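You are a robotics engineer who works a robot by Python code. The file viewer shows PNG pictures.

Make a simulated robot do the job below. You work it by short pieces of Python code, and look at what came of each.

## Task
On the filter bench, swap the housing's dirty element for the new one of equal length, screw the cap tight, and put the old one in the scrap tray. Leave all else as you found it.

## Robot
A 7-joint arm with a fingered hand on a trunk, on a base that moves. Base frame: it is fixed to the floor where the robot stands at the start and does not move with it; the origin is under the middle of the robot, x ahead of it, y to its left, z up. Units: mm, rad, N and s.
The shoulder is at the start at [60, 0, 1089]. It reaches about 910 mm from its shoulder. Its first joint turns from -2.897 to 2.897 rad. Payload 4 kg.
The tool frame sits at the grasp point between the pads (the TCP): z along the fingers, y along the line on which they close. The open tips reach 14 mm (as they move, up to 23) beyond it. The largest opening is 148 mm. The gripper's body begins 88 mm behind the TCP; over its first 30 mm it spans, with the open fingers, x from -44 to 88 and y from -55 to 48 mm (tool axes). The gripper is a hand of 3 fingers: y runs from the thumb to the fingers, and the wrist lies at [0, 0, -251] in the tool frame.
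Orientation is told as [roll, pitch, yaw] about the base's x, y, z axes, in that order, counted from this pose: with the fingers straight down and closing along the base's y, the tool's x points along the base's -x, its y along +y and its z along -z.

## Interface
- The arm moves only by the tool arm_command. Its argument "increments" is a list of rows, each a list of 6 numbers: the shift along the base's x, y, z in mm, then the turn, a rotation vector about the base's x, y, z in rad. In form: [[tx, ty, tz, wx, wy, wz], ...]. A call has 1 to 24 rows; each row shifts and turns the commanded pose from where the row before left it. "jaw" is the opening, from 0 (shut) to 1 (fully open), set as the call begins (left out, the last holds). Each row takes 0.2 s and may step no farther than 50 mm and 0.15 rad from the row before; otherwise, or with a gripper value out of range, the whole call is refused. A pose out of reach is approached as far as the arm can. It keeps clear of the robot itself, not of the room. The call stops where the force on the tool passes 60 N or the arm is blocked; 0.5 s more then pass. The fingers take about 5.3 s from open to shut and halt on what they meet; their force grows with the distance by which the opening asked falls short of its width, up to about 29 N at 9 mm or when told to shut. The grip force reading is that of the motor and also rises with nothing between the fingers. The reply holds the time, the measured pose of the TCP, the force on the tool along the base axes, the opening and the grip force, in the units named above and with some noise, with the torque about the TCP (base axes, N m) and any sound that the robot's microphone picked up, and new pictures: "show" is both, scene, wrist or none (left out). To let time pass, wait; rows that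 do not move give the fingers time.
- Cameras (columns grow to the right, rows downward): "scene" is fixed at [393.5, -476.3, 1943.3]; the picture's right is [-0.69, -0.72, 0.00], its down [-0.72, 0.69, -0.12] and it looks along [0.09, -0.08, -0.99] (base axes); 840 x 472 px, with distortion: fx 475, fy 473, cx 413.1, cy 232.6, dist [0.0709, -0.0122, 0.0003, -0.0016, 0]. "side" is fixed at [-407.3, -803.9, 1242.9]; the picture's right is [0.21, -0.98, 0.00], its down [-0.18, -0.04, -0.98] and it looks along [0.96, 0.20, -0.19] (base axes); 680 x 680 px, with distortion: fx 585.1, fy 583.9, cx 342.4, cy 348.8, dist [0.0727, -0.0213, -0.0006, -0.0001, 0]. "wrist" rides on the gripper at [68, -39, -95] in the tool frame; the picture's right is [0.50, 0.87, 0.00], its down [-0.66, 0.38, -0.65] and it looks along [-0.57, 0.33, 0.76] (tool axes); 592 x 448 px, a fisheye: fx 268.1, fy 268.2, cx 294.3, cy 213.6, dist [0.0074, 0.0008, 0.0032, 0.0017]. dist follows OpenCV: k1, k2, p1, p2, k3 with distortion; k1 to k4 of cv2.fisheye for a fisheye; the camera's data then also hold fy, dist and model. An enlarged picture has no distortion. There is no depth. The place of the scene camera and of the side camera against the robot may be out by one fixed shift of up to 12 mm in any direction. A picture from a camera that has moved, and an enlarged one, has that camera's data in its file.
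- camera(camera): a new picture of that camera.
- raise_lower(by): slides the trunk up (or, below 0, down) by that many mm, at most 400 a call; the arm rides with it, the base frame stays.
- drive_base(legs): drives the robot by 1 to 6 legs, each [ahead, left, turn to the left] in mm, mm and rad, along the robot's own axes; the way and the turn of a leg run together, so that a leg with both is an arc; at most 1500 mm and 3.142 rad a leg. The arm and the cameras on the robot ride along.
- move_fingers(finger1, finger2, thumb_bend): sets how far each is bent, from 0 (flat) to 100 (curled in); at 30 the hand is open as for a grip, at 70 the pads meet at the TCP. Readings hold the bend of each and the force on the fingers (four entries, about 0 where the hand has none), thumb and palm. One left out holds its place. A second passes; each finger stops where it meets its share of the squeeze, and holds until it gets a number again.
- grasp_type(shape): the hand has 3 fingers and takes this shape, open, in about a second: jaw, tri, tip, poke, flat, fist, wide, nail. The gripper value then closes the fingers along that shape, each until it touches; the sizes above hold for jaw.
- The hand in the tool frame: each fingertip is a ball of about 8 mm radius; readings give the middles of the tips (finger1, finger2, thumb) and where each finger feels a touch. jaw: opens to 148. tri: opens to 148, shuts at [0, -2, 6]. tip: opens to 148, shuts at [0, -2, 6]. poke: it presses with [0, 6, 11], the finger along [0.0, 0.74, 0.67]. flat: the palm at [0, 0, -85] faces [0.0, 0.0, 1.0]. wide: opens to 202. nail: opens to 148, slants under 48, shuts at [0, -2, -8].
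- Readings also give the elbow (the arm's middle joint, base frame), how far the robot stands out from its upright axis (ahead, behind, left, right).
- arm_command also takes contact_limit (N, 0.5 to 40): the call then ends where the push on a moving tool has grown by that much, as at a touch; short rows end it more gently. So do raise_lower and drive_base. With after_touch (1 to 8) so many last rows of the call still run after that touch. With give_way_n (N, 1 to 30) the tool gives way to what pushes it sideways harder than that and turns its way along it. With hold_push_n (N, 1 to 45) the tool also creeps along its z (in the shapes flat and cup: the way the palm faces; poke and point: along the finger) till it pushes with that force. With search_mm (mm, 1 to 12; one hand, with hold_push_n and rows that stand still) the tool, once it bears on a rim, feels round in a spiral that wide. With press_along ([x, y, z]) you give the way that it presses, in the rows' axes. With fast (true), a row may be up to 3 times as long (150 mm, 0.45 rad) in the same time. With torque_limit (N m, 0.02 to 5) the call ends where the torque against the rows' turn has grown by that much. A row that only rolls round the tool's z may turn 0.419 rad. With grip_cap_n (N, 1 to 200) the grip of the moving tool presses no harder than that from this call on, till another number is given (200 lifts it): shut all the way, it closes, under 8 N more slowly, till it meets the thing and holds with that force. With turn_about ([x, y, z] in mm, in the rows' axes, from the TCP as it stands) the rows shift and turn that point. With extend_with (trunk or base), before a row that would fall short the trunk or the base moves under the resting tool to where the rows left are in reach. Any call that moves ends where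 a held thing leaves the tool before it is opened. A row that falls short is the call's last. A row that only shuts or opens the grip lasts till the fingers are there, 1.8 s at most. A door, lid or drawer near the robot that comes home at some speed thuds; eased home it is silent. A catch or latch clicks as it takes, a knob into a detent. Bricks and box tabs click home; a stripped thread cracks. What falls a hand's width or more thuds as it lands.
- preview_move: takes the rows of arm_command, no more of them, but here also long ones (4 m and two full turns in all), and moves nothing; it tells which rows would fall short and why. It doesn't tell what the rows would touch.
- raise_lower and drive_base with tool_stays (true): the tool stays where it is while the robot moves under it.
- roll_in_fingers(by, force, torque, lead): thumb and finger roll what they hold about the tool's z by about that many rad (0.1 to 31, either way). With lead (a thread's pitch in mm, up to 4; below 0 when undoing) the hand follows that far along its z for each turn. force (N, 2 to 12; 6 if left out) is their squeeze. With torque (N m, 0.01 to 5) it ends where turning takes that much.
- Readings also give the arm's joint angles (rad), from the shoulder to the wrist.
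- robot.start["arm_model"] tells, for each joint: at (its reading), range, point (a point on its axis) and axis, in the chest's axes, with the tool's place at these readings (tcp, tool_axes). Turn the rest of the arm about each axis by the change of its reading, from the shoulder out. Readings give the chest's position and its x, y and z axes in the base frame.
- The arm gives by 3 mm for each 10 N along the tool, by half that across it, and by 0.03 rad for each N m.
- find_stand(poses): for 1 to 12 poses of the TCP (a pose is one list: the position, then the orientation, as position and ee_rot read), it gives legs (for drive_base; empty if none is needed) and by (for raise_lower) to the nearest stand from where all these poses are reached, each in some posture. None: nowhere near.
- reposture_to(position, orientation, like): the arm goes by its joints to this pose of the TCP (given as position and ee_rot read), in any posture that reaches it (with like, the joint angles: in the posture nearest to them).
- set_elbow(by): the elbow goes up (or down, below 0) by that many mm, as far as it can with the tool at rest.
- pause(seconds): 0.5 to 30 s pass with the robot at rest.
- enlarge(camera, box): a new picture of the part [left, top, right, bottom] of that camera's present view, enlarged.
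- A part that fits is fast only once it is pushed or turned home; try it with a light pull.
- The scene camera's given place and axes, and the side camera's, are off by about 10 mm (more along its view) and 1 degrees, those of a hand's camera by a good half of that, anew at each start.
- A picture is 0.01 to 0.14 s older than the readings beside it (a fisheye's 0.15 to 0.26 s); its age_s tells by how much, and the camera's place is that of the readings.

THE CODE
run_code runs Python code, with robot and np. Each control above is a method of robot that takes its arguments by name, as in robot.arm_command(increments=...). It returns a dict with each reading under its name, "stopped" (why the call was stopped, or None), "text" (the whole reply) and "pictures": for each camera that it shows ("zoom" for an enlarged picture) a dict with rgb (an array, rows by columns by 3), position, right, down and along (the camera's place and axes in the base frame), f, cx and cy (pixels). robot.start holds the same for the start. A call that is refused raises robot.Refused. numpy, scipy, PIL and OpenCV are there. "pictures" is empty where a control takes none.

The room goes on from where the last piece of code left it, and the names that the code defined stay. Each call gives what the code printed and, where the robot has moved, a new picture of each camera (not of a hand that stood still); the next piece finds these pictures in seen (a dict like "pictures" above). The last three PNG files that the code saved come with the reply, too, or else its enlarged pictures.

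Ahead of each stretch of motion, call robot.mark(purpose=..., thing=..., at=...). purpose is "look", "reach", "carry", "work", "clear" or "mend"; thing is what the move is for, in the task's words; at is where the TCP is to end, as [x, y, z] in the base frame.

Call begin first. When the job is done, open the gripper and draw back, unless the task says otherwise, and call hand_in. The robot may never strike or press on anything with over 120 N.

Request:
begin()

```text
The code runs in /workdir/runs/start0.
time: 0.0
position: [402.9, -299.5, 1122.2]
ee_rot: [0.0, 0.001, 0.0]
contact_force: [-0.6, -0.9, 0.0]
torque: [0.02, 0.03, -0.03]
width: 147.8
grip_force: 0.1
shape: jaw
bend: [30.0, 30.0, 30.0]
finger forces: [0.0, 0.1, 0.1, 0.0, 0.0, 0.0]
fingertips: [[71.7, 41.5, 6.4], [-70.4, 41.3, 5.8], [-0.4, -82.1, 5.3]]
joint angles: [1.019, 0.305, 0.391, 1.48, -0.117, 1.379, -2.194]
elbow: [143.5, -107.2, 1398.9]
trunk travel left (down, up): [-524.0, 66.0]
robot x, y, heading: [2.3, 1.6, -0.001]
stands out: [485.0, 285.0, 365.0, 390.0]
chest position: [-0.1, 0.2, 1087.5]
chest axes: [[1.0, 0.0, 0.0], [0.0, 1.0, 0.0], [0.0, 0.0, 1.0]]
at 0 s; pictures: scene, wrist, side
```

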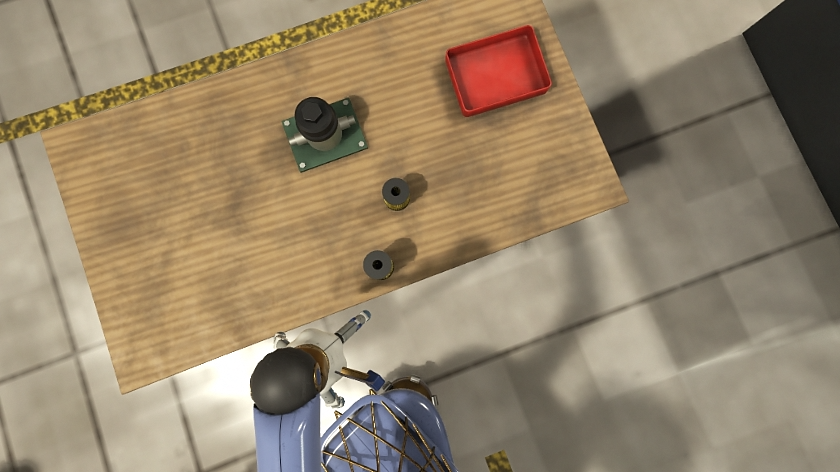

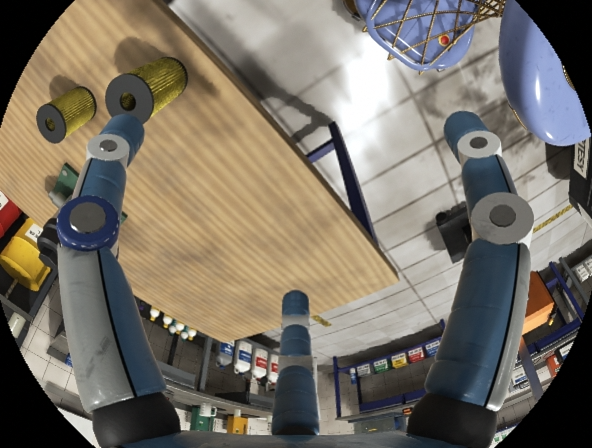

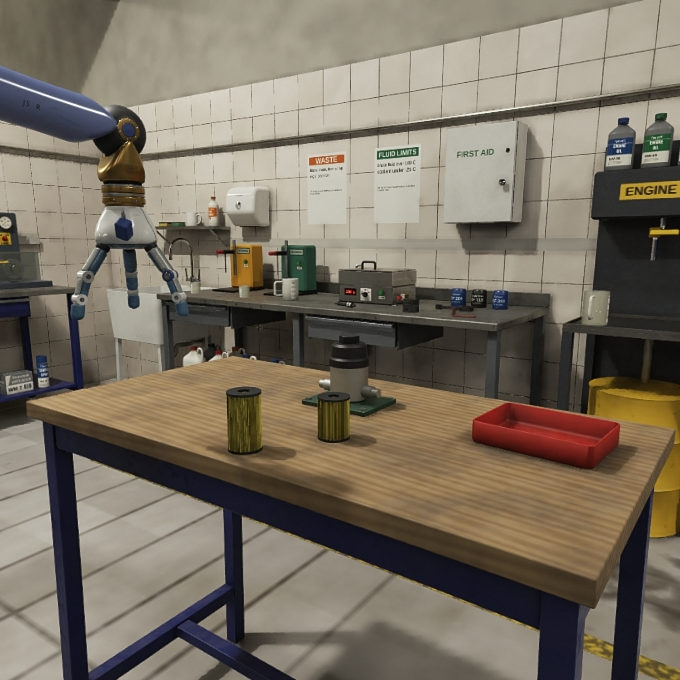

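```python
import cv2
from PIL import Image
print(robot.start.keys())
print(robot.start['arm_model'])
for k,p in robot.start['pictures'].items():
    print(k,{a:b for a,b in p.items() if a!='rgb'})
z1=robot.enlarge(camera='side',box=[290,320,410,450])
z2=robot.enlarge(camera='scene',box=[270,80,390,185])
z3=robot.enlarge(camera='side',box=[210,360,370,470])
print({a:b for a,b in z1['pictures']['zoom'].items() if a!='rgb'}, z1['pictures']['zoom']['rgb'].shape)
```

```text
dict_keys(['stopped', 'text', 'time', 'position', 'ee_rot', 'contact_force', 'torque', 'width', 'grip_force', 'shape', 'bend', 'finger forces', 'fingertips', 'joint angles', 'elbow', 'trunk travel left (down, up)', 'robot x, y, heading', 'stands out', 'chest position', 'chest axes', 'pictures', 'arm_model'])
{'at': [1.01997, 0.30613, 0.3906, 1.47969, -0.11711, 1.37846, -2.19353], 'range': [[-2.86234, 2.86234], [-1.46608, 2.05949], [-2.56563, 2.56563], [0.03491, 2.56563], [-2.86234, 2.86234], [-2.00713, 2.00713], [-3.00197, 3.00197]], 'point': [[60.0, 0.0, -161.7], [60.0, 0.0, 0.2], [75.9, -25.9, 96.5], [141.8, -106.6, 311.0], [227.4, -173.4, 326.8], [402.6, -299.4, 284.8], [402.6, -299.4, 214.8]], 'axis': [[0.0, 0.0, -1.0], [0.8521, 0.5234, 0.0], [0.1578, -0.2568, 0.9535], [0.5979, 0.7933, 0.1148], [0.797, -0.5731, -0.1909], [0.5838, 0.8119, 0.0], [0.0003, -0.0002, -1.0]], 'slides': [False, False, False, False, False, False, False], 'tcp': [402.7, -299.5, 34.2], 'tool_axes': [[-1.0, 0.0006, -0.0003], [0.0006, 1.0, -0.0002], [0.0003, -0.0002, -1.0]]}
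scene {'position': array([ 393.5, -476.3, 1943.3]), 'right': array([-0.6903, -0.7235,  0.    ]), 'down': array([-0.7184,  0.6855, -0.1184]), 'along': array([ 0.0857, -0.0817, -0.993 ]), 'f': 475.0, 'cx': 413.1, 'cy': 232.6, 'fy': 473.0, 'dist': array([ 0.0709, -0.0122,  0.0003, -0.0016,  0.    ]), 'model': 'radial', 'age_s': 0.072}
wrist {'position': array([ 335.4, -338.7, 1218.1]), 'right': array([-5.006e-01,  8.657e-01,  8.000e-04]), 'down': array([0.6552, 0.3782, 0.6539]), 'along': array([ 0.5658,  0.3279, -0.7566]), 'f': 268.1, 'cx': 294.3, 'cy': 213.6, 'fy': 268.2, 'dist': array([0.0074, 0.0008, 0.0032, 0.0017]), 'model': 'fisheye', 'age_s': 0.259}
side {'position': array([-407.3, -803.9, 1242.9]), 'right': array([ 0.2078, -0.9782,  0.    ]), 'down': array([-0.1837, -0.039 , -0.9822]), 'along': array([ 0.9608,  0.2041, -0.1878]), 'f': 585.1, 'cx': 342.4, 'cy': 348.8, 'fy': 583.9, 'dist': array([ 0.0727, -0.0213, -0.0006, -0.0001,  0.    ]), 'model': 'radial', 'age_s': 0.085}
{'position': array([-407.3, -803.9, 1242.9]), 'right': array([ 0.2078, -0.9782,  0.    ]), 'down': array([-0.1837, -0.039 , -0.9822]), 'along': array([ 0.9608,  0.2041, -0.1878]), 'f': 3057.9, 'cx': 300.3, 'cy': 150.8, 'age_s': 0.085} (680, 680, 3)
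at 0 s; pictures: 002_zoom.png, 003_zoom.png, 004_zoom.png
```

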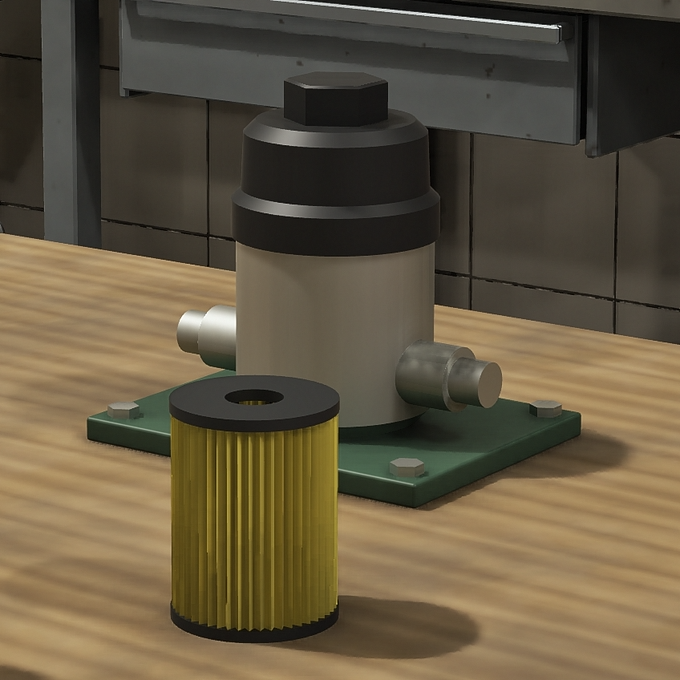

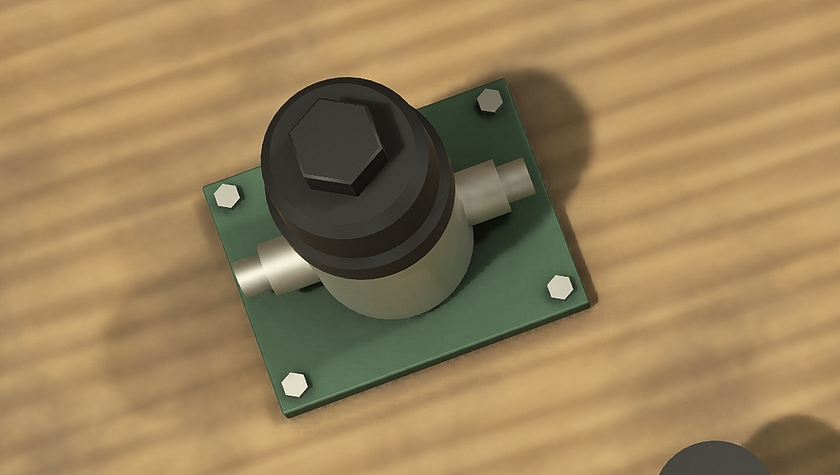

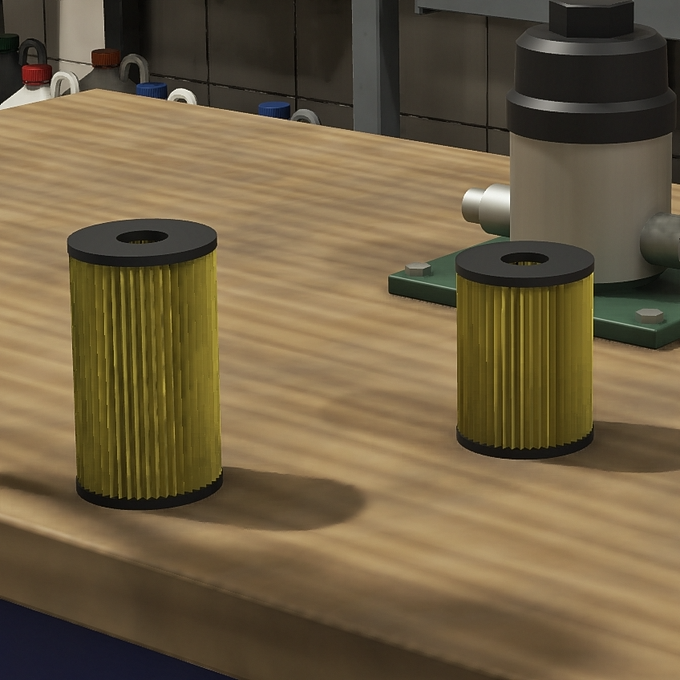

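```python
def ray(p,u,v):
    K=np.array([[p['f'],0,p['cx']],[0,p.get('fy',p['f']),p['cy']],[0,0,1.]])
    pt=np.array([[[u,v]]],float)
    if p.get('model')=='fisheye':
        xd=(u-p['cx'])/p['f']; yd=(v-p['cy'])/p['fy']; td=np.hypot(xd,yd); k=p['dist']; t=td
        for _ in range(30): t=td/(1+k[0]*t**2+k[1]*t**4+k[2]*t**6+k[3]*t**8)
        c=np.array([np.sin(t)*xd/td,np.sin(t)*yd/td,np.cos(t)])
    elif p.get('model')=='radial':
        q=cv2.undistortPoints(pt,K,np.array(p['dist']))[0,0]; c=np.array([q[0],q[1],1])
    else:
        c=np.array([(u-p['cx'])/p['f'],(v-p['cy'])/p['f'],1])
    d=c[0]*np.array(p['right'])+c[1]*np.array(p['down'])+c[2]*np.array(p['along'])
    return np.array(p['position'],float),d/np.linalg.norm(d)
def proj(p,X):
    X=np.atleast_2d(np.array(X,float))-p['position']
    c=np.stack([X@p['right'],X@p['down'],X@p['along']],1)
    if p.get('model')=='fisheye':
        r=np.hypot(c[:,0],c[:,1]); t=np.arctan2(r,c[:,2]);k=p['dist']
        td=t*(1+k[0]*t**2+k[1]*t**4+k[2]*t**6+k[3]*t**8)
        return np.stack([p['cx']+p['f']*td*c[:,0]/r,p['cy']+p['fy']*td*c[:,1]/r],1)
    x=c[:,0]/c[:,2];y=c[:,1]/c[:,2]
    if p.get('model')=='radial':
        k1,k2,p1,p2,k3=p['dist'];r2=x*x+y*y;s=1+k1*r2+k2*r2**2+k3*r2**3
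        x,y=x*s+2*p1*x*y+p2*(r2+2*x*x),y*s+p1*(r2+2*y*y)+2*p2*x*y
    return np.stack([p['cx']+p['f']*x,p['cy']+p.get('fy',p['f'])*y],1)
def tri(*rs):
    A=np.zeros((3,3));b=np.zeros(3)
    for o,d in rs:
        M=np.eye(3)-np.outer(d,d);A+=M;b+=M@o
    X=np.linalg.solve(A,b)
    return X.round(1),[round(float(np.linalg.norm(np.cross(X-o,d))),1) for o,d in rs]
def onz(r,z):
    o,d=r;return (o+d*(z-o[2])/d[2]).round(1)
np.set_printoptions(suppress=True,precision=3)
Z1,Z2,Z3=[z['pictures']['zoom'] for z in (z1,z2,z3)]
S0=robot.start['pictures']
print('hex top',tri(ray(Z1,336,80),ray(Z2,336,141)))
print('plate corners')
print(tri(ray(Z1,415,487),ray(Z2,590,303)))
print(tri(ray(Z1,87,419),ray(Z2,286,413)))
print(tri(ray(Z1,581,414),ray(Z2,505,78)))
print('bolts')
print(tri(ray(Z1,407,463),ray(Z2,560,287)))
print(tri(ray(Z1,123,406),ray(Z2,294,384)))
print(tri(ray(Z1,546,404),ray(Z2,490,100)))
print('table corners')
print(tri(ray(S0['side'],27,402),ray(S0['scene'],122,394)))
print(tri(ray(S0['side'],597,581),ray(S0['scene'],628,201)))
print(tri(ray(S0['side'],233,357),ray(S0['scene'],42,132)))
Z4=robot.enlarge(camera='scene',box=[310,165,470,290])['pictures']['zoom']
Z5=robot.enlarge(camera='scene',box=[420,15,580,125])['pictures']['zoom']
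Z6=robot.enlarge(camera='side',box=[460,380,630,490])['pictures']['zoom']
```

```text
hex top (array([ 781.8, -569.3, 1040.8]), [3.3, 3.3])
plate corners
(array([ 692.6, -618.7,  900.9]), [4.0, 4.0])
(array([ 755.2, -471.8,  901.3]), [3.9, 3.9])
(array([ 807.8, -667.7,  900.8]), [3.7, 3.7])
bolts
(array([ 707.5, -612.9,  905.7]), [3.9, 3.9])
(array([ 762. , -484.8,  905.7]), [3.5, 3.5])
(array([ 802.7, -653.6,  905.6]), [3.6, 3.6])
table corners
(array([655.6, 109.4, 891.5]), [1.0, 1.0])
(array([ 205.7, -952.3,  887.9]), [6.1, 6.1])
(array([1210. , -126.2,  888.4]), [1.1, 1.1])
at 0 s; pictures: 005_zoom.png, 006_zoom.png, 007_zoom.png
```

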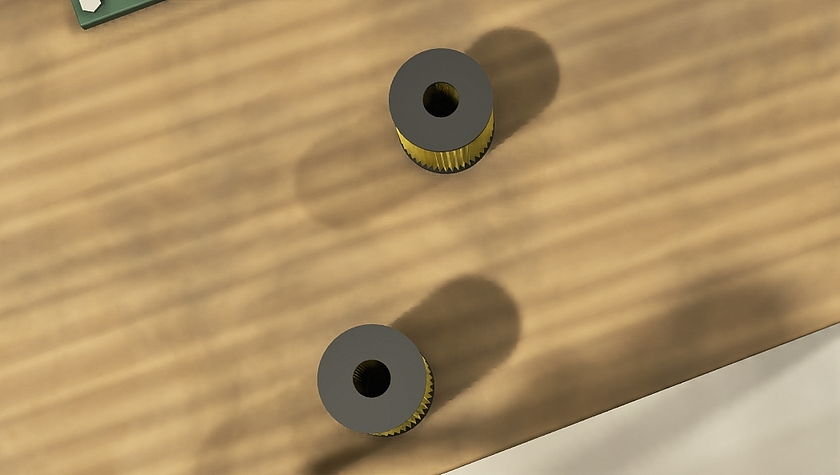

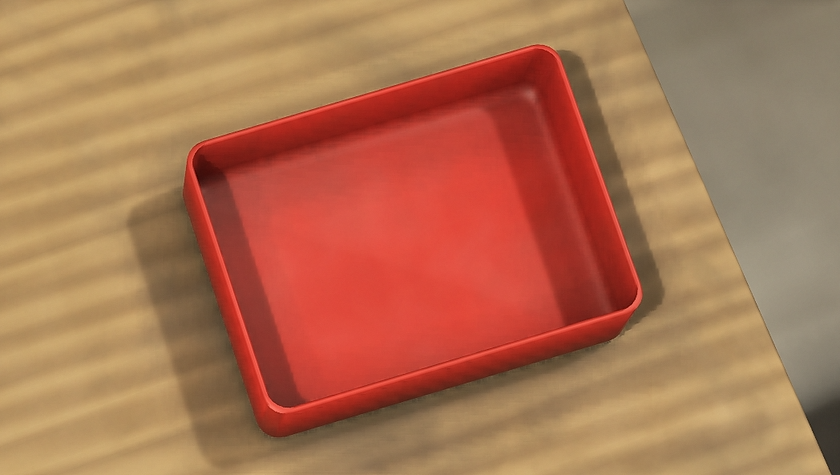

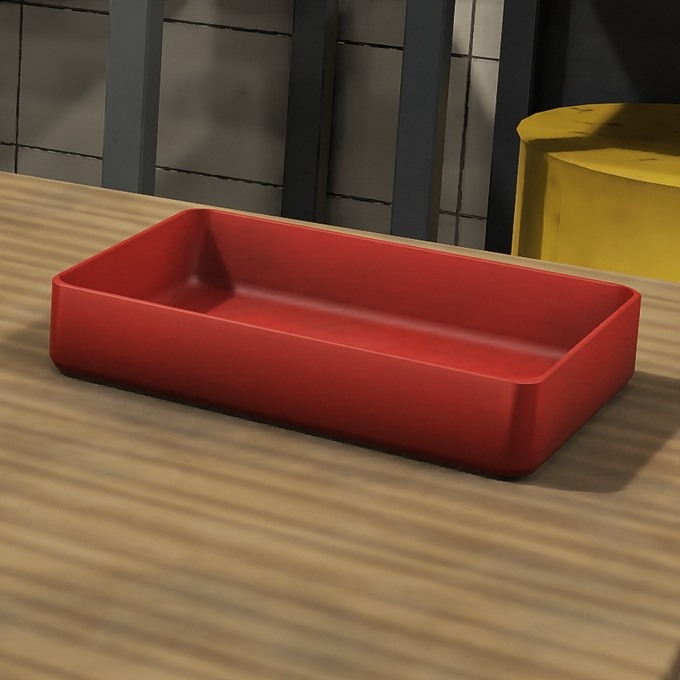

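```python
print('short top',tri(ray(Z3,525,258.5),ray(Z4,441,99.5)), tri(ray(Z1,254.5,397),ray(Z4,441,99.5)))
print('long top',tri(ray(Z3,142,237),ray(Z4,371.5,378.5)))
print('wrist',tri(ray(S0['wrist'],128,100),ray(Z4,371.5,378.5)),tri(ray(S0['wrist'],128,100),ray(Z3,142,237)))
print('wrist',tri(ray(S0['wrist'],50,123.5),ray(Z4,441,99.5)),tri(ray(S0['wrist'],50,123.5),ray(Z3,525,258.5)))
print('tray',tri(ray(Z6,53,279),ray(Z5,273,411)),tri(ray(Z6,527,381),ray(Z5,640,303)),tri(ray(Z6,638,291),ray(Z5,549,46)),tri(ray(Z6,196,209),ray(Z5,192,149)))
Z7=robot.enlarge(camera='side',box=[55,195,205,335])['pictures']['zoom']
Z8=robot.enlarge(camera='scene',box=[250,300,410,420])['pictures']['zoom']
Z9=robot.enlarge(camera='wrist',box=[20,30,200,160])['pictures']['zoom']
from scipy.spatial.transform import Rotation as Rot
R0=np.diag([-1.,1,-1])
def Rtool(r): return Rot.from_euler('xyz',r['ee_rot']).as_matrix()@R0
def tips(r): return np.array(r['position'])+np.array(r['fingertips'])@Rtool(r).T
print(tips(robot.start)); print(proj(Z7,tips(robot.start))); print(proj(Z8,tips(robot.start)))
print({a:b for a,b in Z9.items() if a!='rgb'})
```

```text
short top (array([ 564.4, -586.2,  969. ]), [4.4, 4.4]) (array([ 564.4, -586.2,  968.9]), [4.4, 4.4])
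long top (array([ 476.2, -454.1,  993.3]), [4.3, 4.3])
wrist (array([ 478.1, -459.7,  964.1]), [3.2, 3.2]) (array([ 462.4, -451.4,  993.8]), [4.2, 4.2])
wrist (array([ 567.9, -594.7,  945.3]), [2.5, 2.5]) (array([ 552.2, -581.6,  967.2]), [4.8, 4.8])
tray (array([ 595.6, -825.7,  932.1]), [4.2, 4.2]) (array([ 508. , -999.9,  931.8]), [5.0, 5.0]) (array([  638.2, -1067.2,   930. ]), [4.1, 4.1]) (array([ 724.5, -893. ,  931.1]), [4.9, 4.9])
[[ 331.194 -258.    1115.872]
 [ 473.294 -258.2   1116.33 ]
 [ 403.295 -381.6   1116.9  ]]
[[ 89.401 622.049]
 [341.457 563.022]
 [564.537 598.349]]
[[474.654 425.719]
 [250.026 177.013]
 [571.892  95.235]]
{'position': array([ 335.4, -338.7, 1218.1]), 'right': array([-0.501,  0.866,  0.001]), 'down': array([0.655, 0.378, 0.654]), 'along': array([ 0.566,  0.328, -0.757]), 'f': 306.2, 'cx': 656.5, 'cy': 656.5, 'age_s': 0.259}
at 0 s; pictures: 008_zoom.png, 009_zoom.png, 010_zoom.png
```

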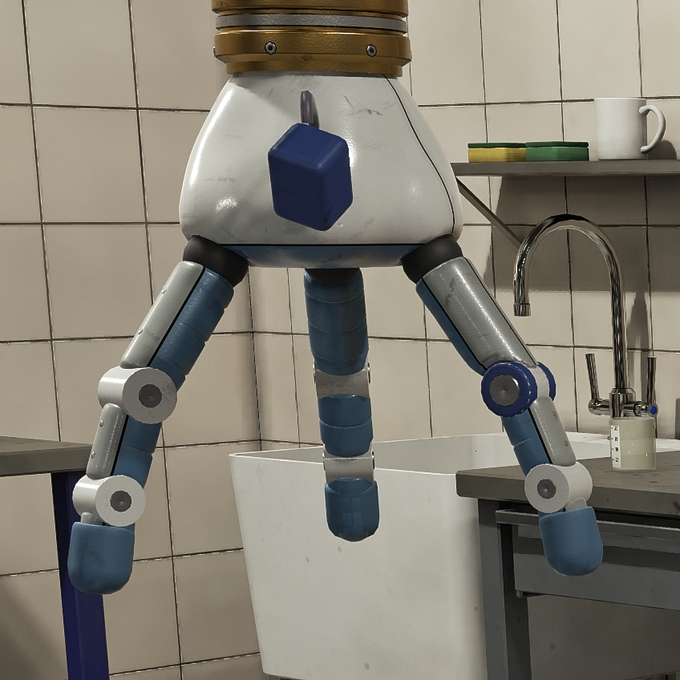

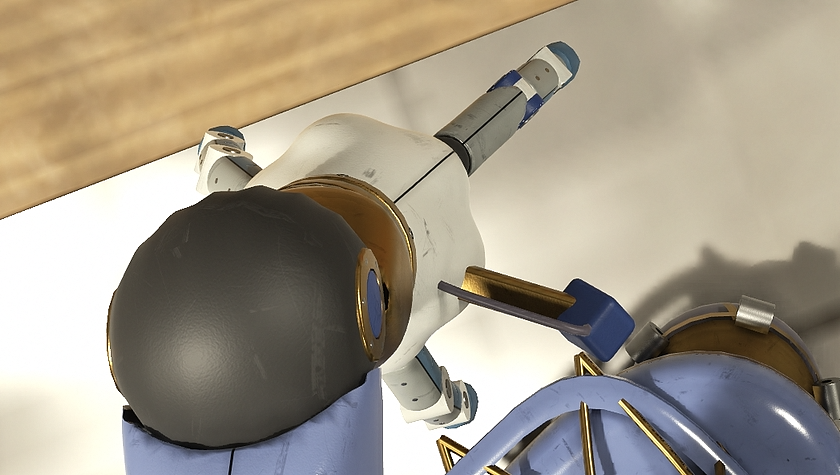

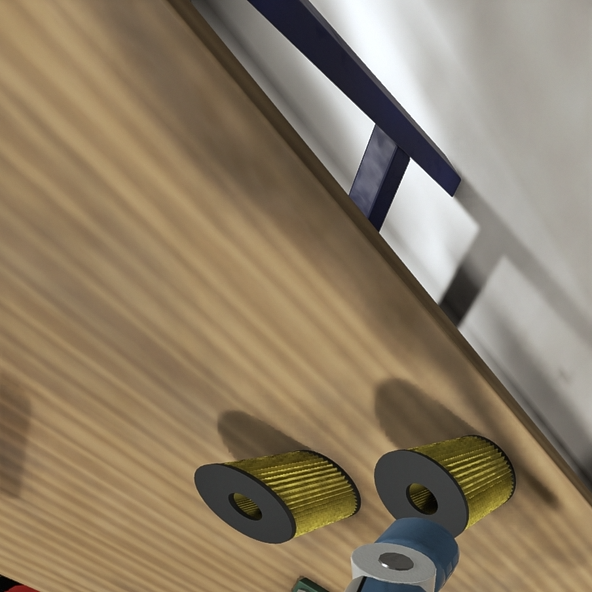

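```python
Za=robot.enlarge(camera='scene',box=[240,330,520,472])['pictures']['zoom']
Zb=robot.enlarge(camera='wrist',box=[300,0,592,230])['pictures']['zoom']
Zc=robot.enlarge(camera='side',box=[0,380,340,680])['pictures']['zoom']
for z in (0,100,200,300): print(z,onz(ray(S0['scene'],410,377),z),onz(ray(S0['scene'],385,390),z),onz(ray(S0['scene'],456,470),z))
poses=[[775,-565,1000,0,0,0],[775,-565,1130,0,0,0],[610,-940,960,0,0,0],[610,-940,1060,0,0,0],[560,-580,930,0,0,0],[470,-450,950,0,0,0]]
r=robot.find_stand(poses=poses);print(r)
print('leg',onz(ray(S0['side'],235,642),0))
```

```text
0 [ 152.2 -229.3    0. ] [ 184.5 -124.5    0. ] [-217.  -121.4    0. ]
100 [ 164.6 -242.   100. ] [ 195.2 -142.6  100. ] [-185.6 -139.7  100. ]
200 [ 177.  -254.7  200. ] [ 206.  -160.7  200. ] [-154.2 -158.   200. ]
300 [ 189.4 -267.5  300. ] [ 216.7 -178.8  300. ] [-122.8 -176.2  300. ]
{'stopped': None, 'text': 'legs: None\nby: None', 'legs': None, 'by': None, 'pictures': {}}
leg [1131.7 -136.3    0. ]
at 0 s; pictures: scene, wrist, side, 011_zoom.png, 012_zoom.png, 013_zoom.png
```

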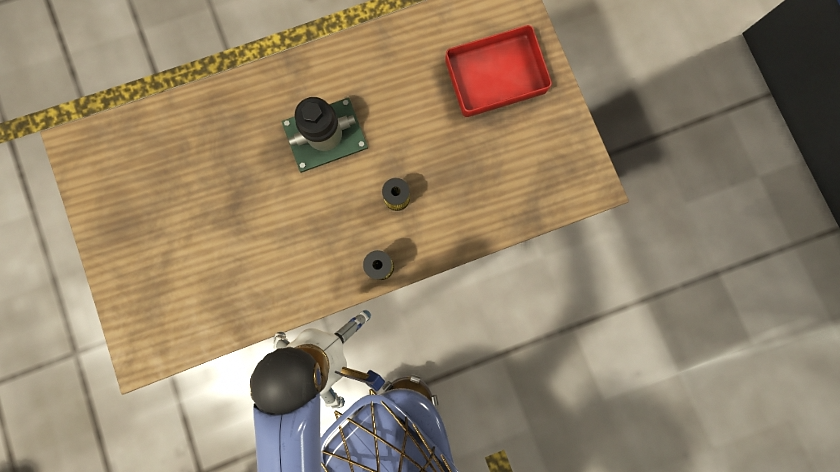

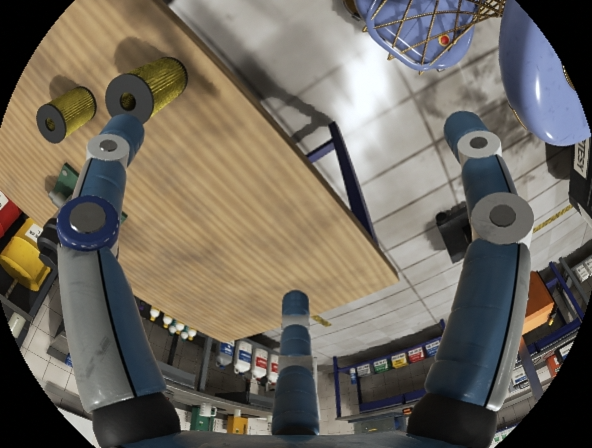

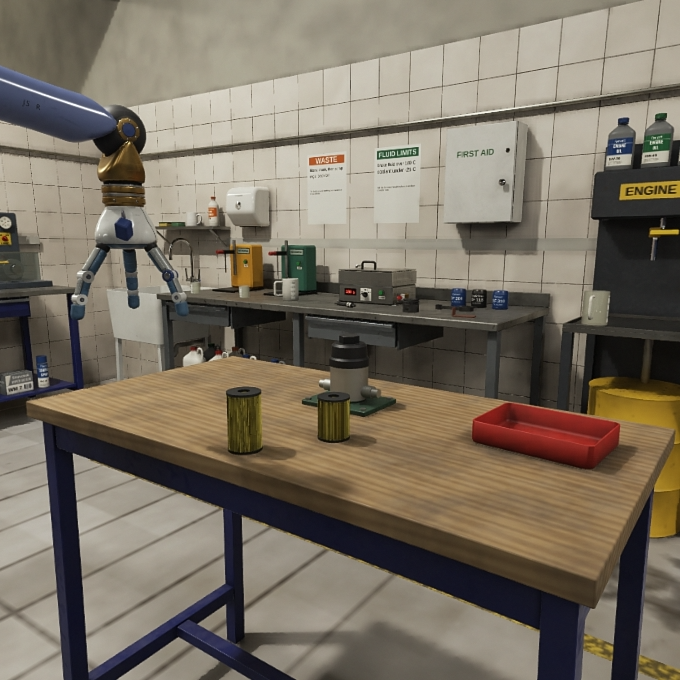

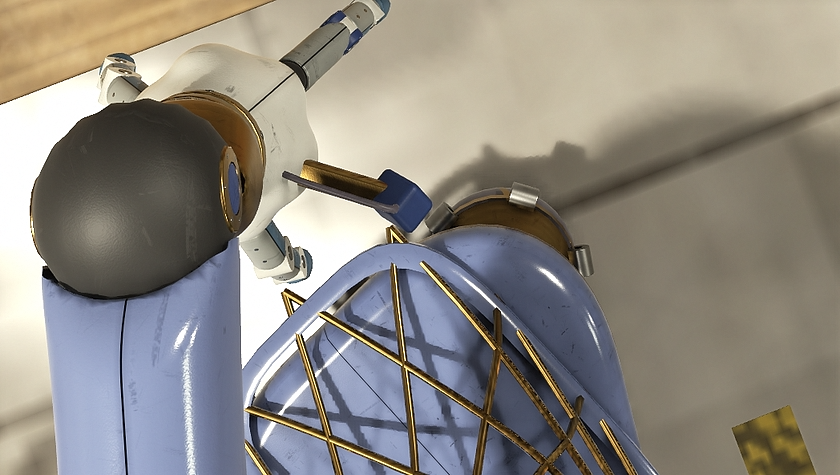

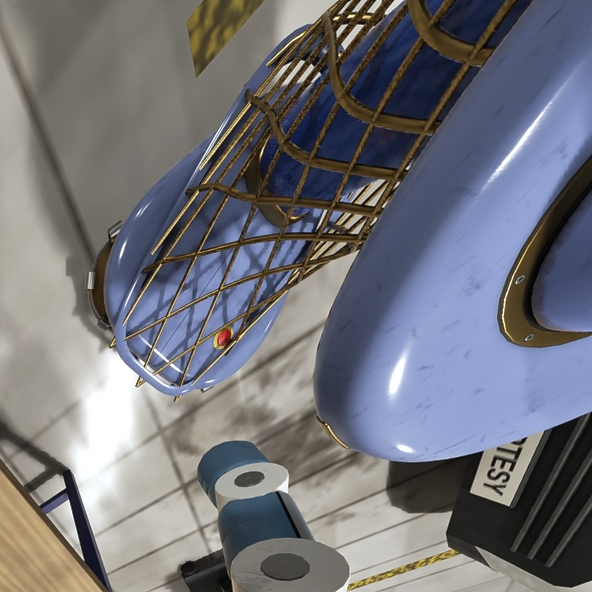

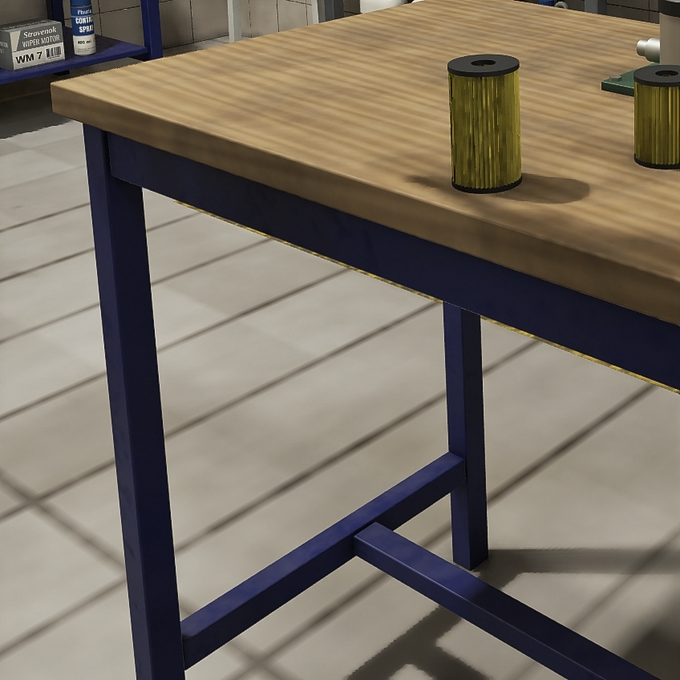

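```python
for name,ps in dict(h=[poses[0]],h2=poses[:2],t=poses[2:4],he=poses[:2]+poses[4:],ht=[poses[0],poses[2]],e=poses[4:]).items():
    print(name,robot.find_stand(poses=ps)['text'].replace('\n',' '))
p0=np.array(robot.start['position'])
print(robot.preview_move(increments=[[*(np.array([775,-565,1100])-p0),0,0,0]])['text'])
print(robot.preview_move(increments=[[*(np.array([200,-100,900])-p0),0,0,0]])['text'])
# chest silhouette rays
for uv in [(315,400),(330,440),(400,461),(340,290),(400,190),(520,20),(500,450)]:
    o,d=ray(Zb,*uv); print(uv,d,[onz((o,d),z) for z in (950,900,850,800,700)])
```

```text
h legs: [[375.0, -375.0, 0.0]] by: -200.0
h2 legs: [[450.0, -375.0, 0.0]] by: -200.0
t legs: [[300.0, -600.0, 0.0]] by: -200.0
he legs: [[450.0, -300.0, 0.0]] by: -200.0
ht legs: [[375.0, -525.0, 0.0]] by: -200.0
e legs: [[150.0, -225.0, 0.0]] by: 0.0
would fall short: row 1 (row 1: the arm is stretched; short by 309.0 mm and 0.0 rad; no clear posture reaches the last pose from here; it does with the base 318.0 mm ahead and -318.0 to the left; with extend_with the robot looks for a place from which the rows are in reach)
fingertips at the last pose, as now bent (base frame): [[704.0, -524.0, 1094.0], [846.0, -524.0, 1094.0], [775.0, -647.0, 1094.0]]
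would fall short: row 1 (row 1: joint 4 at its end (1 is at the shoulder); short by 80.0 mm and 0.0 rad; the last pose is in reach with the trunk moved by -150.0 mm; with extend_with the robot looks for a place from which the rows are in reach)
fingertips at the last pose, as now bent (base frame): [[129.0, -59.0, 894.0], [271.0, -59.0, 894.0], [200.0, -182.0, 894.0]]
(315, 400) [-0.242  0.646 -0.724] [array([245.7, -99.6, 950. ]), array([229., -55., 900.]), array([212.2, -10.4, 850. ]), array([195.5,  34.2, 800. ]), array([162. , 123.4, 700. ])]
(330, 440) [-0.2    0.718 -0.667] [array([255.2, -50.3, 950. ]), array([240.3,   3.5, 900. ]), array([225.3,  57.2, 850. ]), array([210.4, 111. , 800. ]), array([180.4, 218.6, 700. ])]
(400, 461) [-0.225  0.791 -0.569] [array([229.6,  33.7, 950. ]), array([209.9, 103.1, 900. ]), array([190.2, 172.6, 850. ]), array([170.4, 242. , 800. ]), array([131. , 380.9, 700. ])]
(340, 290) [-0.38   0.514 -0.769] [array([ 202.8, -159.2,  950. ]), array([ 178. , -125.8,  900. ]), array([153.3, -92.3, 850. ]), array([128.6, -58.8, 800. ]), array([ 79.1,   8.1, 700. ])]
(400, 190) [-0.479  0.453 -0.752] [array([ 164.5, -177.2,  950. ]), array([ 132.7, -147. ,  900. ]), array([ 100.8, -116.9,  850. ]), array([ 68.9, -86.8, 800. ]), array([  5.2, -26.5, 700. ])]
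(520, 20) [-0.582  0.393 -0.711] [array([ 115.8, -190.4,  950. ]), array([  74.9, -162.7,  900. ]), array([  33.9, -135.1,  850. ]), array([  -7. , -107.4,  800. ]), array([-88.9, -52.1, 700. ])]
(500, 450) [-0.294  0.818 -0.494] [array([176.2, 104.8, 950. ]), array([146.5, 187.6, 900. ]), array([116.8, 270.3, 850. ]), array([ 87.1, 353. , 800. ]), array([ 27.7, 518.4, 700. ])]
at 0 s; pictures: scene, wrist, side
```

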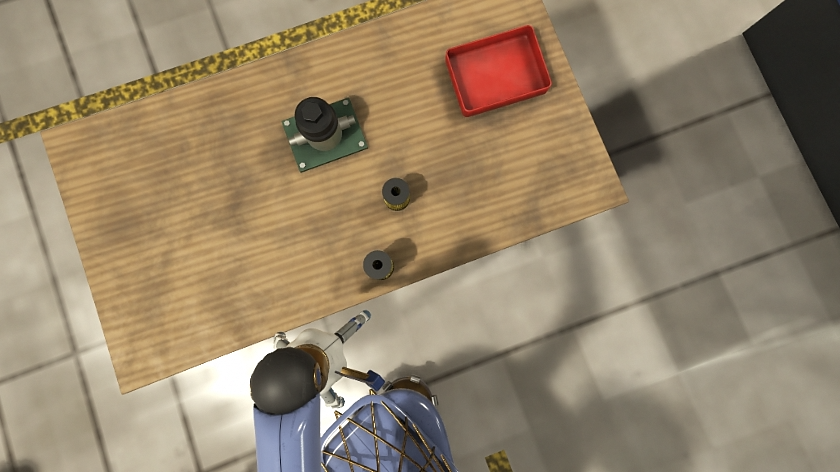

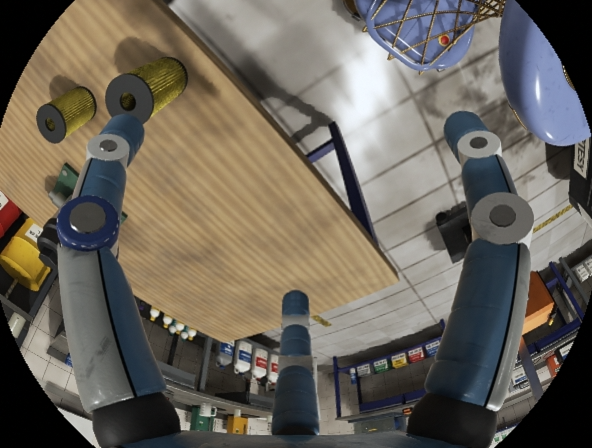

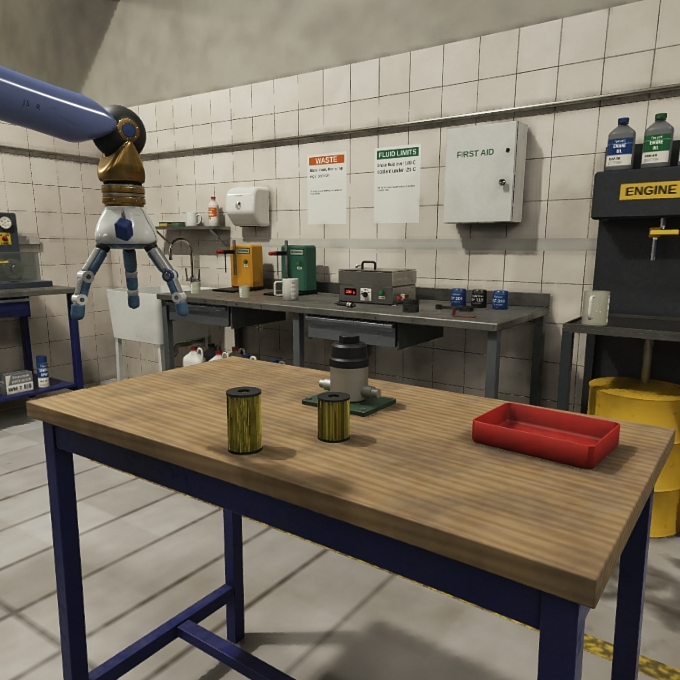

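```python
from scipy.optimize import least_squares
# camera corrections: scene, side in base axes; wrist in its own axes
CAL={'scene':np.zeros(6),'side':np.zeros(6),'wrist':np.zeros(6)}
def which(p):
    if np.linalg.norm(p['position']-S0['scene']['position'])<1: return 'scene'
    if np.linalg.norm(p['position']-S0['side']['position'])<1: return 'side'
    return 'wrist'
def cor(p,cal=None):
    cal=cal or CAL;w=which(p);c=cal[w];q=dict(p)
    A=np.stack([p['right'],p['down'],p['along']],1)
    if w=='wrist':
        q['position']=p['position']+A@c[:3];A=A@Rot.from_rotvec(c[3:]).as_matrix()
    else:
        q['position']=p['position']+c[:3];A=Rot.from_rotvec(c[3:]).as_matrix()@A
    q['right'],q['down'],q['along']=A.T
    return q
OBS=[] # (name or known point, picture, u, v, sigma px)
def add(n,*a):
    for p,u,v,s in a: OBS.append((n,p,u,v,s))
W0=S0['wrist']
add('hex',(Z1,336,80,1.5),(Z2,336,141,1.5))
add('pl1',(Z1,415,487,2),(Z2,590,303,2));add('pl2',(Z1,87,419,2),(Z2,286,413,2));add('pl3',(Z1,581,414,2),(Z2,505,78,2))
add('b1',(Z1,407,463,1),(Z2,560,287,1));add('b2',(Z1,123,406,1),(Z2,294,384,1));add('b3',(Z1,546,404,1),(Z2,490,100,1))
add('t1',(S0['side'],27,402,1),(S0['scene'],122,394,1),(W0,397,281,1.5));add('t2',(S0['side'],597,581,1.5),(S0['scene'],628,201,1));add('t3',(S0['side'],233,357,1),(S0['scene'],42,132,1))
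add('short',(Z3,525,258.5,1),(Z4,441,99.5,1),(Z9,245.5,506,1));add('long',(Z3,142,237,1),(Z4,371.5,378.5,1),(Z9,422,498,1))
T=tips(robot.start)
add(T[0],(Z7,100,568,4),(Z8,455,404,7),(W0,463,128,3));add(T[1],(Z7,352,519,4),(Z8,222,148,7),(W0,295,302,3));add(T[2],(Z7,574,552,4),(Z8,556,64,7),(W0,124,131,3))
LEVEL=[['t1','t2','t3'],['b1','b2','b3'],['pl1','pl2','pl3']]
def BA(verbose=True):
    global CAL,PT
    names=sorted({o[0] for o in OBS if isinstance(o[0],str)})
    x0=np.concatenate([CAL['scene'],CAL['side'],CAL['wrist']]+[tri(*[ray(cor(o[1]),o[2],o[3]) for o in OBS if isinstance(o[0],str) and o[0]==n])[0] for n in names])
    sg=np.array([9,9,12,.012,.012,.012,12,9,9,.012,.012,.012,3,3,4,.007,.007,.007])
    def f(x):
        cal={'scene':x[:6],'side':x[6:12],'wrist':x[12:18]};P=dict(zip(names,x[18:].reshape(-1,3)))
        r=[x[:18]/sg]
        for n,p,u,v,s in OBS:
            X=P[n] if isinstance(n,str) else n
            r.append((proj(cor(p,cal),X)[0]-[u,v])/s)
        for L in LEVEL:
            r.append([(P[a][2]-P[L[0]][2])/.3 for a in L[1:]])
        return np.concatenate(r)
    s=least_squares(f,x0,x_scale='jac');x=s.x
    CAL={'scene':x[:6],'side':x[6:12],'wrist':x[12:18]};PT=dict(zip(names,x[18:].reshape(-1,3)))
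    sd=np.sqrt(np.diag(np.linalg.inv(s.jac.T@s.jac)))
    if verbose:
        print('cost',s.cost,len(s.fun),CAL)
        for i,n in enumerate(names): print(n,PT[n].round(1),sd[18+3*i:21+3*i].round(1))
        rr=s.fun[18:18+2*len(OBS)].reshape(-1,2)
        for o,r in zip(OBS,rr):
            if abs(r).max()>2: print('res',o[0],which(o[1]),r)
BA()
```

```text
cost 9.65804064849903 96 {'scene': array([-10.698,   4.694, -21.809,   0.002,   0.002,   0.001]), 'side': array([ -2.8  ,  -6.823, -13.595,  -0.001,   0.001,   0.009]), 'wrist': array([ 0.874, -2.417,  5.762,  0.007, -0.004,  0.003])}
b1 [ 693.  -608.1  892.3] [3.4 2.5 2.5]
b2 [ 747.  -480.6  892.2] [3.6 2.1 2.5]
b3 [ 787.1 -648.1  892.3] [4.1 3.  2.6]
hex [ 766.7 -564.5 1026.4] [3.5 2.4 2. ]
long [ 464.3 -451.2  979.3] [1.5 1.2 1.5]
pl1 [ 678.2 -613.9  887.7] [3.4 2.6 2.6]
pl2 [ 740.4 -467.6  887.7] [3.7 2.1 2.6]
pl3 [ 792.1 -661.9  887.6] [4.3 3.1 2.6]
short [ 551.7 -582.1  955. ] [2.2 2.  1.8]
t1 [642.6 112.1 876.1] [4.  4.4 2.8]
t2 [ 194.9 -946.7  876.1] [3.9 4.6 2.8]
t3 [1189.3 -122.8  876.1] [8.6 4.7 2.8]
at 0 s; pictures: none, as the robot has not moved
```

```python
H=np.array([766.7,-564.5])
def prof(p,u,v,ax):
    o,d=ray(cor(p),u,v);s=((ax-o[:2])@d[:2])/(d[:2]@d[:2]);X=o+s*d
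    e=X[:2]-ax
    return round(float(np.linalg.norm(e)*np.sign(e@cor(p)['right'][:2])),1),round(float(X[2]),1)
for n,uv in dict(hexL=(284,81),hexR=(388,81),hexLb=(284,118),topL=(257,118),topR=(415,118),bodyL=(244,131),bodyR=(428,131),bodyLb=(242,188),bodyRb=(430,188),skL=(232,199),skR=(440,199),skLb=(232,234),skRb=(440,234),hL=(236,300),hR=(434,300),hRb=(434,402)).items(): print(n,prof(Z1,*uv,H))
for uv in [(170,397),(339,397),(171,612),(338,612)]: print('short',prof(Z1,*uv,PT['short'][:2]))
for uv in [(67,238),(217,236),(77,487),(223,485)]: print('long',prof(Z3,*uv,PT['long'][:2]))
hx=np.array([onz(ray(cor(Z2),*uv),1026) for uv in [(321,98),(367,106),(383,149),(351,184),(304,177),(289,134)]])
print(hx,hx.mean(0),np.degrees(np.arctan2(*(hx[:,:2]-hx.mean(0)[:2]).T[::-1])),np.linalg.norm(hx-hx.mean(0),axis=1))
tr=np.array([tri(ray(cor(Z6),*a),ray(cor(Z5),*b))[0] for a,b in [((53,279),(273,411)),((527,381),(640,303)),((638,291),(549,46)),((196,209),(192,149))]]);print(tr,tr.mean(0))
tt=(PT['t1']-PT['t2'])[:2];tt/=np.linalg.norm(tt);nn=np.array([tt[1],-tt[0]]);print(nn,np.arctan2(nn[1],nn[0]))
nt=lambda X:(round(float(X[:2]@nn),1),round(float(X[:2]@tt),1))
for k in ['t1','t2','t3','hex','short','long']: print(k,nt(PT[k]))
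print([nt(x) for x in tr])
AM=robot.start['arm_model']
def FK(q,full=False):
    R=np.eye(3);t=np.zeros(3);pts=[]
    for i in range(7):
        p=np.array(AM['point'][i]);a=np.array(AM['axis'][i]);a=a/np.linalg.norm(a)
        pts.append(R@p+t)
        Ri=Rot.from_rotvec(a*(q[i]-AM['at'][i])).as_matrix()
        t=t+R@(p-Ri@p);R=R@Ri
    out=(R@np.array(AM['tcp'])+t,R@np.array(AM['tool_axes']).T)
    return out+(np.array(pts),) if full else out
for q4 in (0.035,.2,.4,.6,.8,1.0,1.2):
    q=np.array(AM['at']);q[3]=q4;P=FK(q,True)[2];print(q4,np.linalg.norm(P[5]-P[1]))
for d in (560,580,600,620,640):
    print(d,robot.preview_move(increments=[[60+d*.9-p0[0],-d*.436-p0[1],1040-p0[2],0,0,0]])['text'][:110])
```

```text
hexL (-20.6, 1026.0)
hexR (20.8, 1026.1)
hexLb (-20.6, 1011.0)
topL (-31.4, 1011.1)
topR (31.7, 1011.3)
bodyL (-36.6, 1005.8)
bodyR (36.9, 1006.1)
bodyLb (-37.5, 982.6)
bodyRb (37.9, 982.8)
skL (-41.5, 978.1)
skR (42.0, 978.4)
skLb (-41.6, 963.8)
skRb (42.1, 964.0)
hL (-40.0, 936.4)
hR (39.9, 936.7)
hRb (40.3, 894.2)
short (-28.3, 955.3)
short (28.2, 955.1)
short (-28.5, 880.0)
short (28.1, 879.7)
long (-28.4, 980.4)
long (28.6, 978.7)
long (-28.2, 879.9)
long (28.3, 877.2)
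[[ 785.6 -572.7 1026. ]
 [ 769.3 -584.7 1026. ]
 [ 750.2 -576.7 1026. ]
 [ 748.2 -556.2 1026. ]
 [ 764.5 -543.7 1026. ]
 [ 783.2 -551.9 1026. ]] [ 766.833 -564.317 1026.   ] [ -24.071  -83.1   -143.333  156.462   96.457   37.186] [20.554 20.532 20.737 20.324 20.748 20.544]
[[  581.8  -819.7   919. ]
 [  494.5  -992.4   919.3]
 [  623.3 -1058.1   917.6]
 [  709.3  -885.6   918.1]] [ 602.225 -938.95   918.5  ]
[ 0.921 -0.389] -0.4000021299572742
t1 (548.2, 353.5)
t2 (548.2, -796.1)
t3 (1143.2, 350.0)
hex (926.0, -221.4)
short (734.8, -321.3)
long (603.3, -234.8)
[(855.1, -528.4), (841.9, -721.5), (986.1, -731.8), (998.2, -539.5)]
0.035 661.1440678151392
0.2 663.9527289726975
0.4 661.3049652997711
0.6 652.052329107604
0.8 636.2873856859985
1.0 614.1678668180557
1.2 585.9151218115517
560 every row is in reach
fingertips at the last pose, as now bent (base frame): [[493.0, -203.0, 1034.0], [635.0,
580 every row is in reach
fingertips at the last pose, as now bent (base frame): [[511.0, -212.0, 1034.0], [653.0,
600 every row is in reach
fingertips at the last pose, as now bent (base frame): [[529.0, -221.0, 1034.0], [671.0,
620 every row is in reach
fingertips at the last pose, as now bent (base frame): [[547.0, -229.0, 1034.0], [689.0,
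640 would fall short: row 1 (row 1: the arm is stretched; short by 10.0 mm and 0.0 rad; the last pose is in reach
at 0 s; pictures: scene, wrist, side
```

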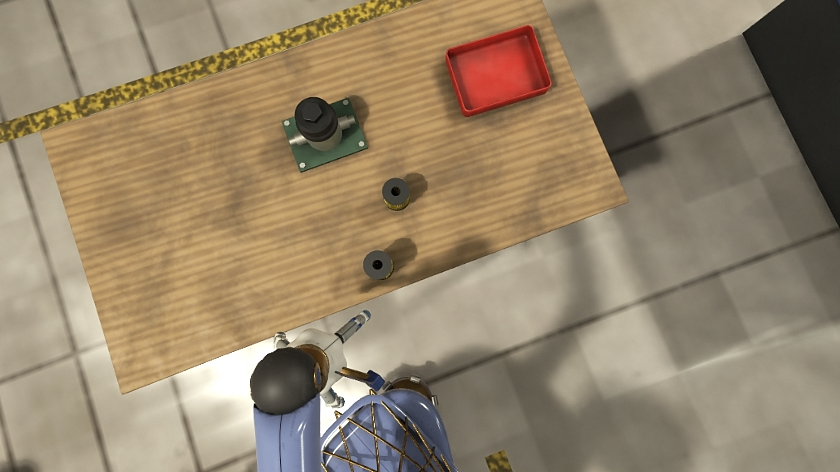

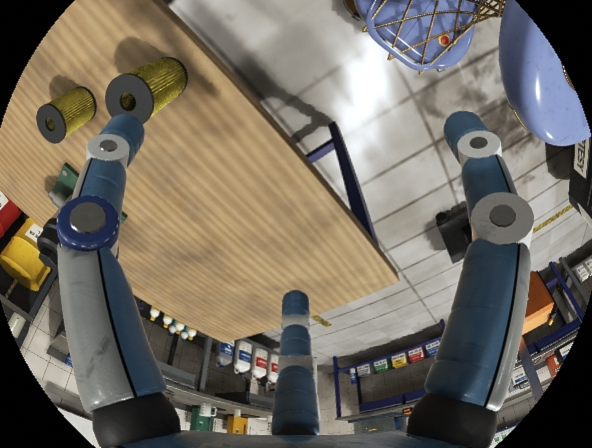

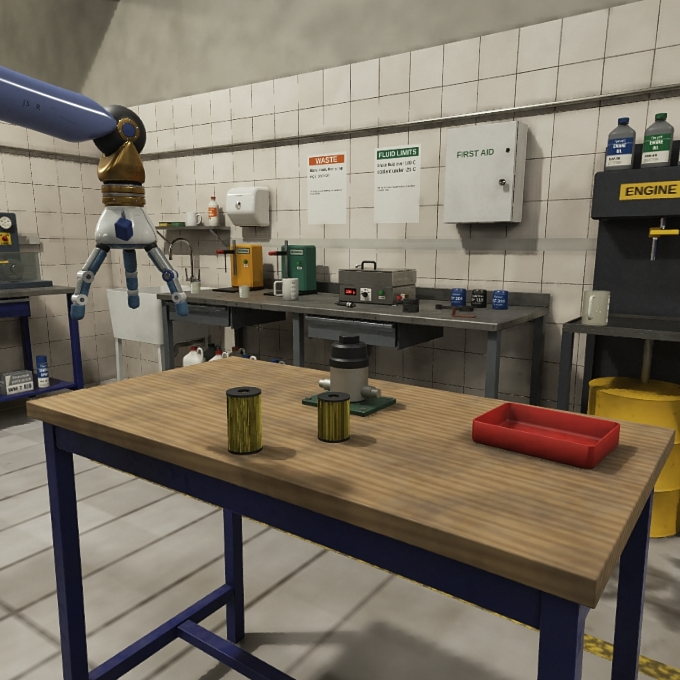

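```python
def show(r,keys=('time','position','ee_rot','contact_force','torque','width','grip_force','finger forces','fingertips','joint angles')):
    global LAST
    LAST=r
    print('stopped:',r['stopped'],'|',' | '.join(f"{k}: {r[k]}" for k in keys if k in r))
    ex={k:v for k,v in r.items() if k not in robot.start}
    if ex: print('  extra',ex)
robot.mark(purpose='reach',thing='housing cap',at=[536,-755,1182])
r=robot.raise_lower(by=60);show(r)
r=robot.drive_base(legs=[[133,-456,0]]);show(r);print(r['text'])
```

```text
stopped: None | time: 1.3 | position: [403.3, -300.7, 1181.5] | ee_rot: [0.0, 0.001, 0.0] | contact_force: [0.5, -0.4, 0.0] | torque: [0.01, -0.02, 0.0] | width: 147.8 | grip_force: 0.1 | finger forces: [0.0, 0.0, 0.0, 0.0, 0.1, 0.1] | fingertips: [[71.7, 41.5, 6.4], [-70.4, 41.3, 5.8], [-0.4, -82.1, 5.3]] | joint angles: [1.019, 0.307, 0.389, 1.478, -0.117, 1.379, -2.194]
stopped: None | time: 4.4 | position: [542.5, -755.3, 1181.3] | ee_rot: [-0.002, 0.001, 0.009] | contact_force: [0.2, 1.0, 0.6] | torque: [-0.01, 0.03, 0.0] | width: 147.8 | grip_force: 0.0 | finger forces: [0.1, 0.0, 0.0, 0.0, 0.1, 0.0] | fingertips: [[71.7, 41.5, 6.4], [-70.4, 41.3, 5.8], [-0.4, -82.1, 5.3]] | joint angles: [1.019, 0.305, 0.389, 1.478, -0.117, 1.381, -2.194]
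time: 4.4
position: [542.5, -755.3, 1181.3]
ee_rot: [-0.002, 0.001, 0.009]
contact_force: [0.2, 1.0, 0.6]
torque: [-0.01, 0.03, 0.0]
width: 147.8
grip_force: 0.0
shape: jaw
bend: [30.0, 30.0, 30.0]
finger forces: [0.1, 0.0, 0.0, 0.0, 0.1, 0.0]
fingertips: [[71.7, 41.5, 6.4], [-70.4, 41.3, 5.8], [-0.4, -82.1, 5.3]]
joint angles: [1.019, 0.305, 0.389, 1.478, -0.117, 1.381, -2.194]
elbow: [279.7, -563.3, 1460.3]
trunk travel left (down, up): [-583.0, 7.0]
robot x, y, heading: [136.0, -456.3, 0.013]
stands out: [486.0, 321.0, 364.0, 391.0]
chest position: [136.0, -459.9, 1147.2]
chest axes: [[1.0, 0.0092, -0.0002], [-0.0092, 1.0, 0.0003], [0.0002, -0.0003, 1.0]]
at 4 s; pictures: scene, wrist, side
```

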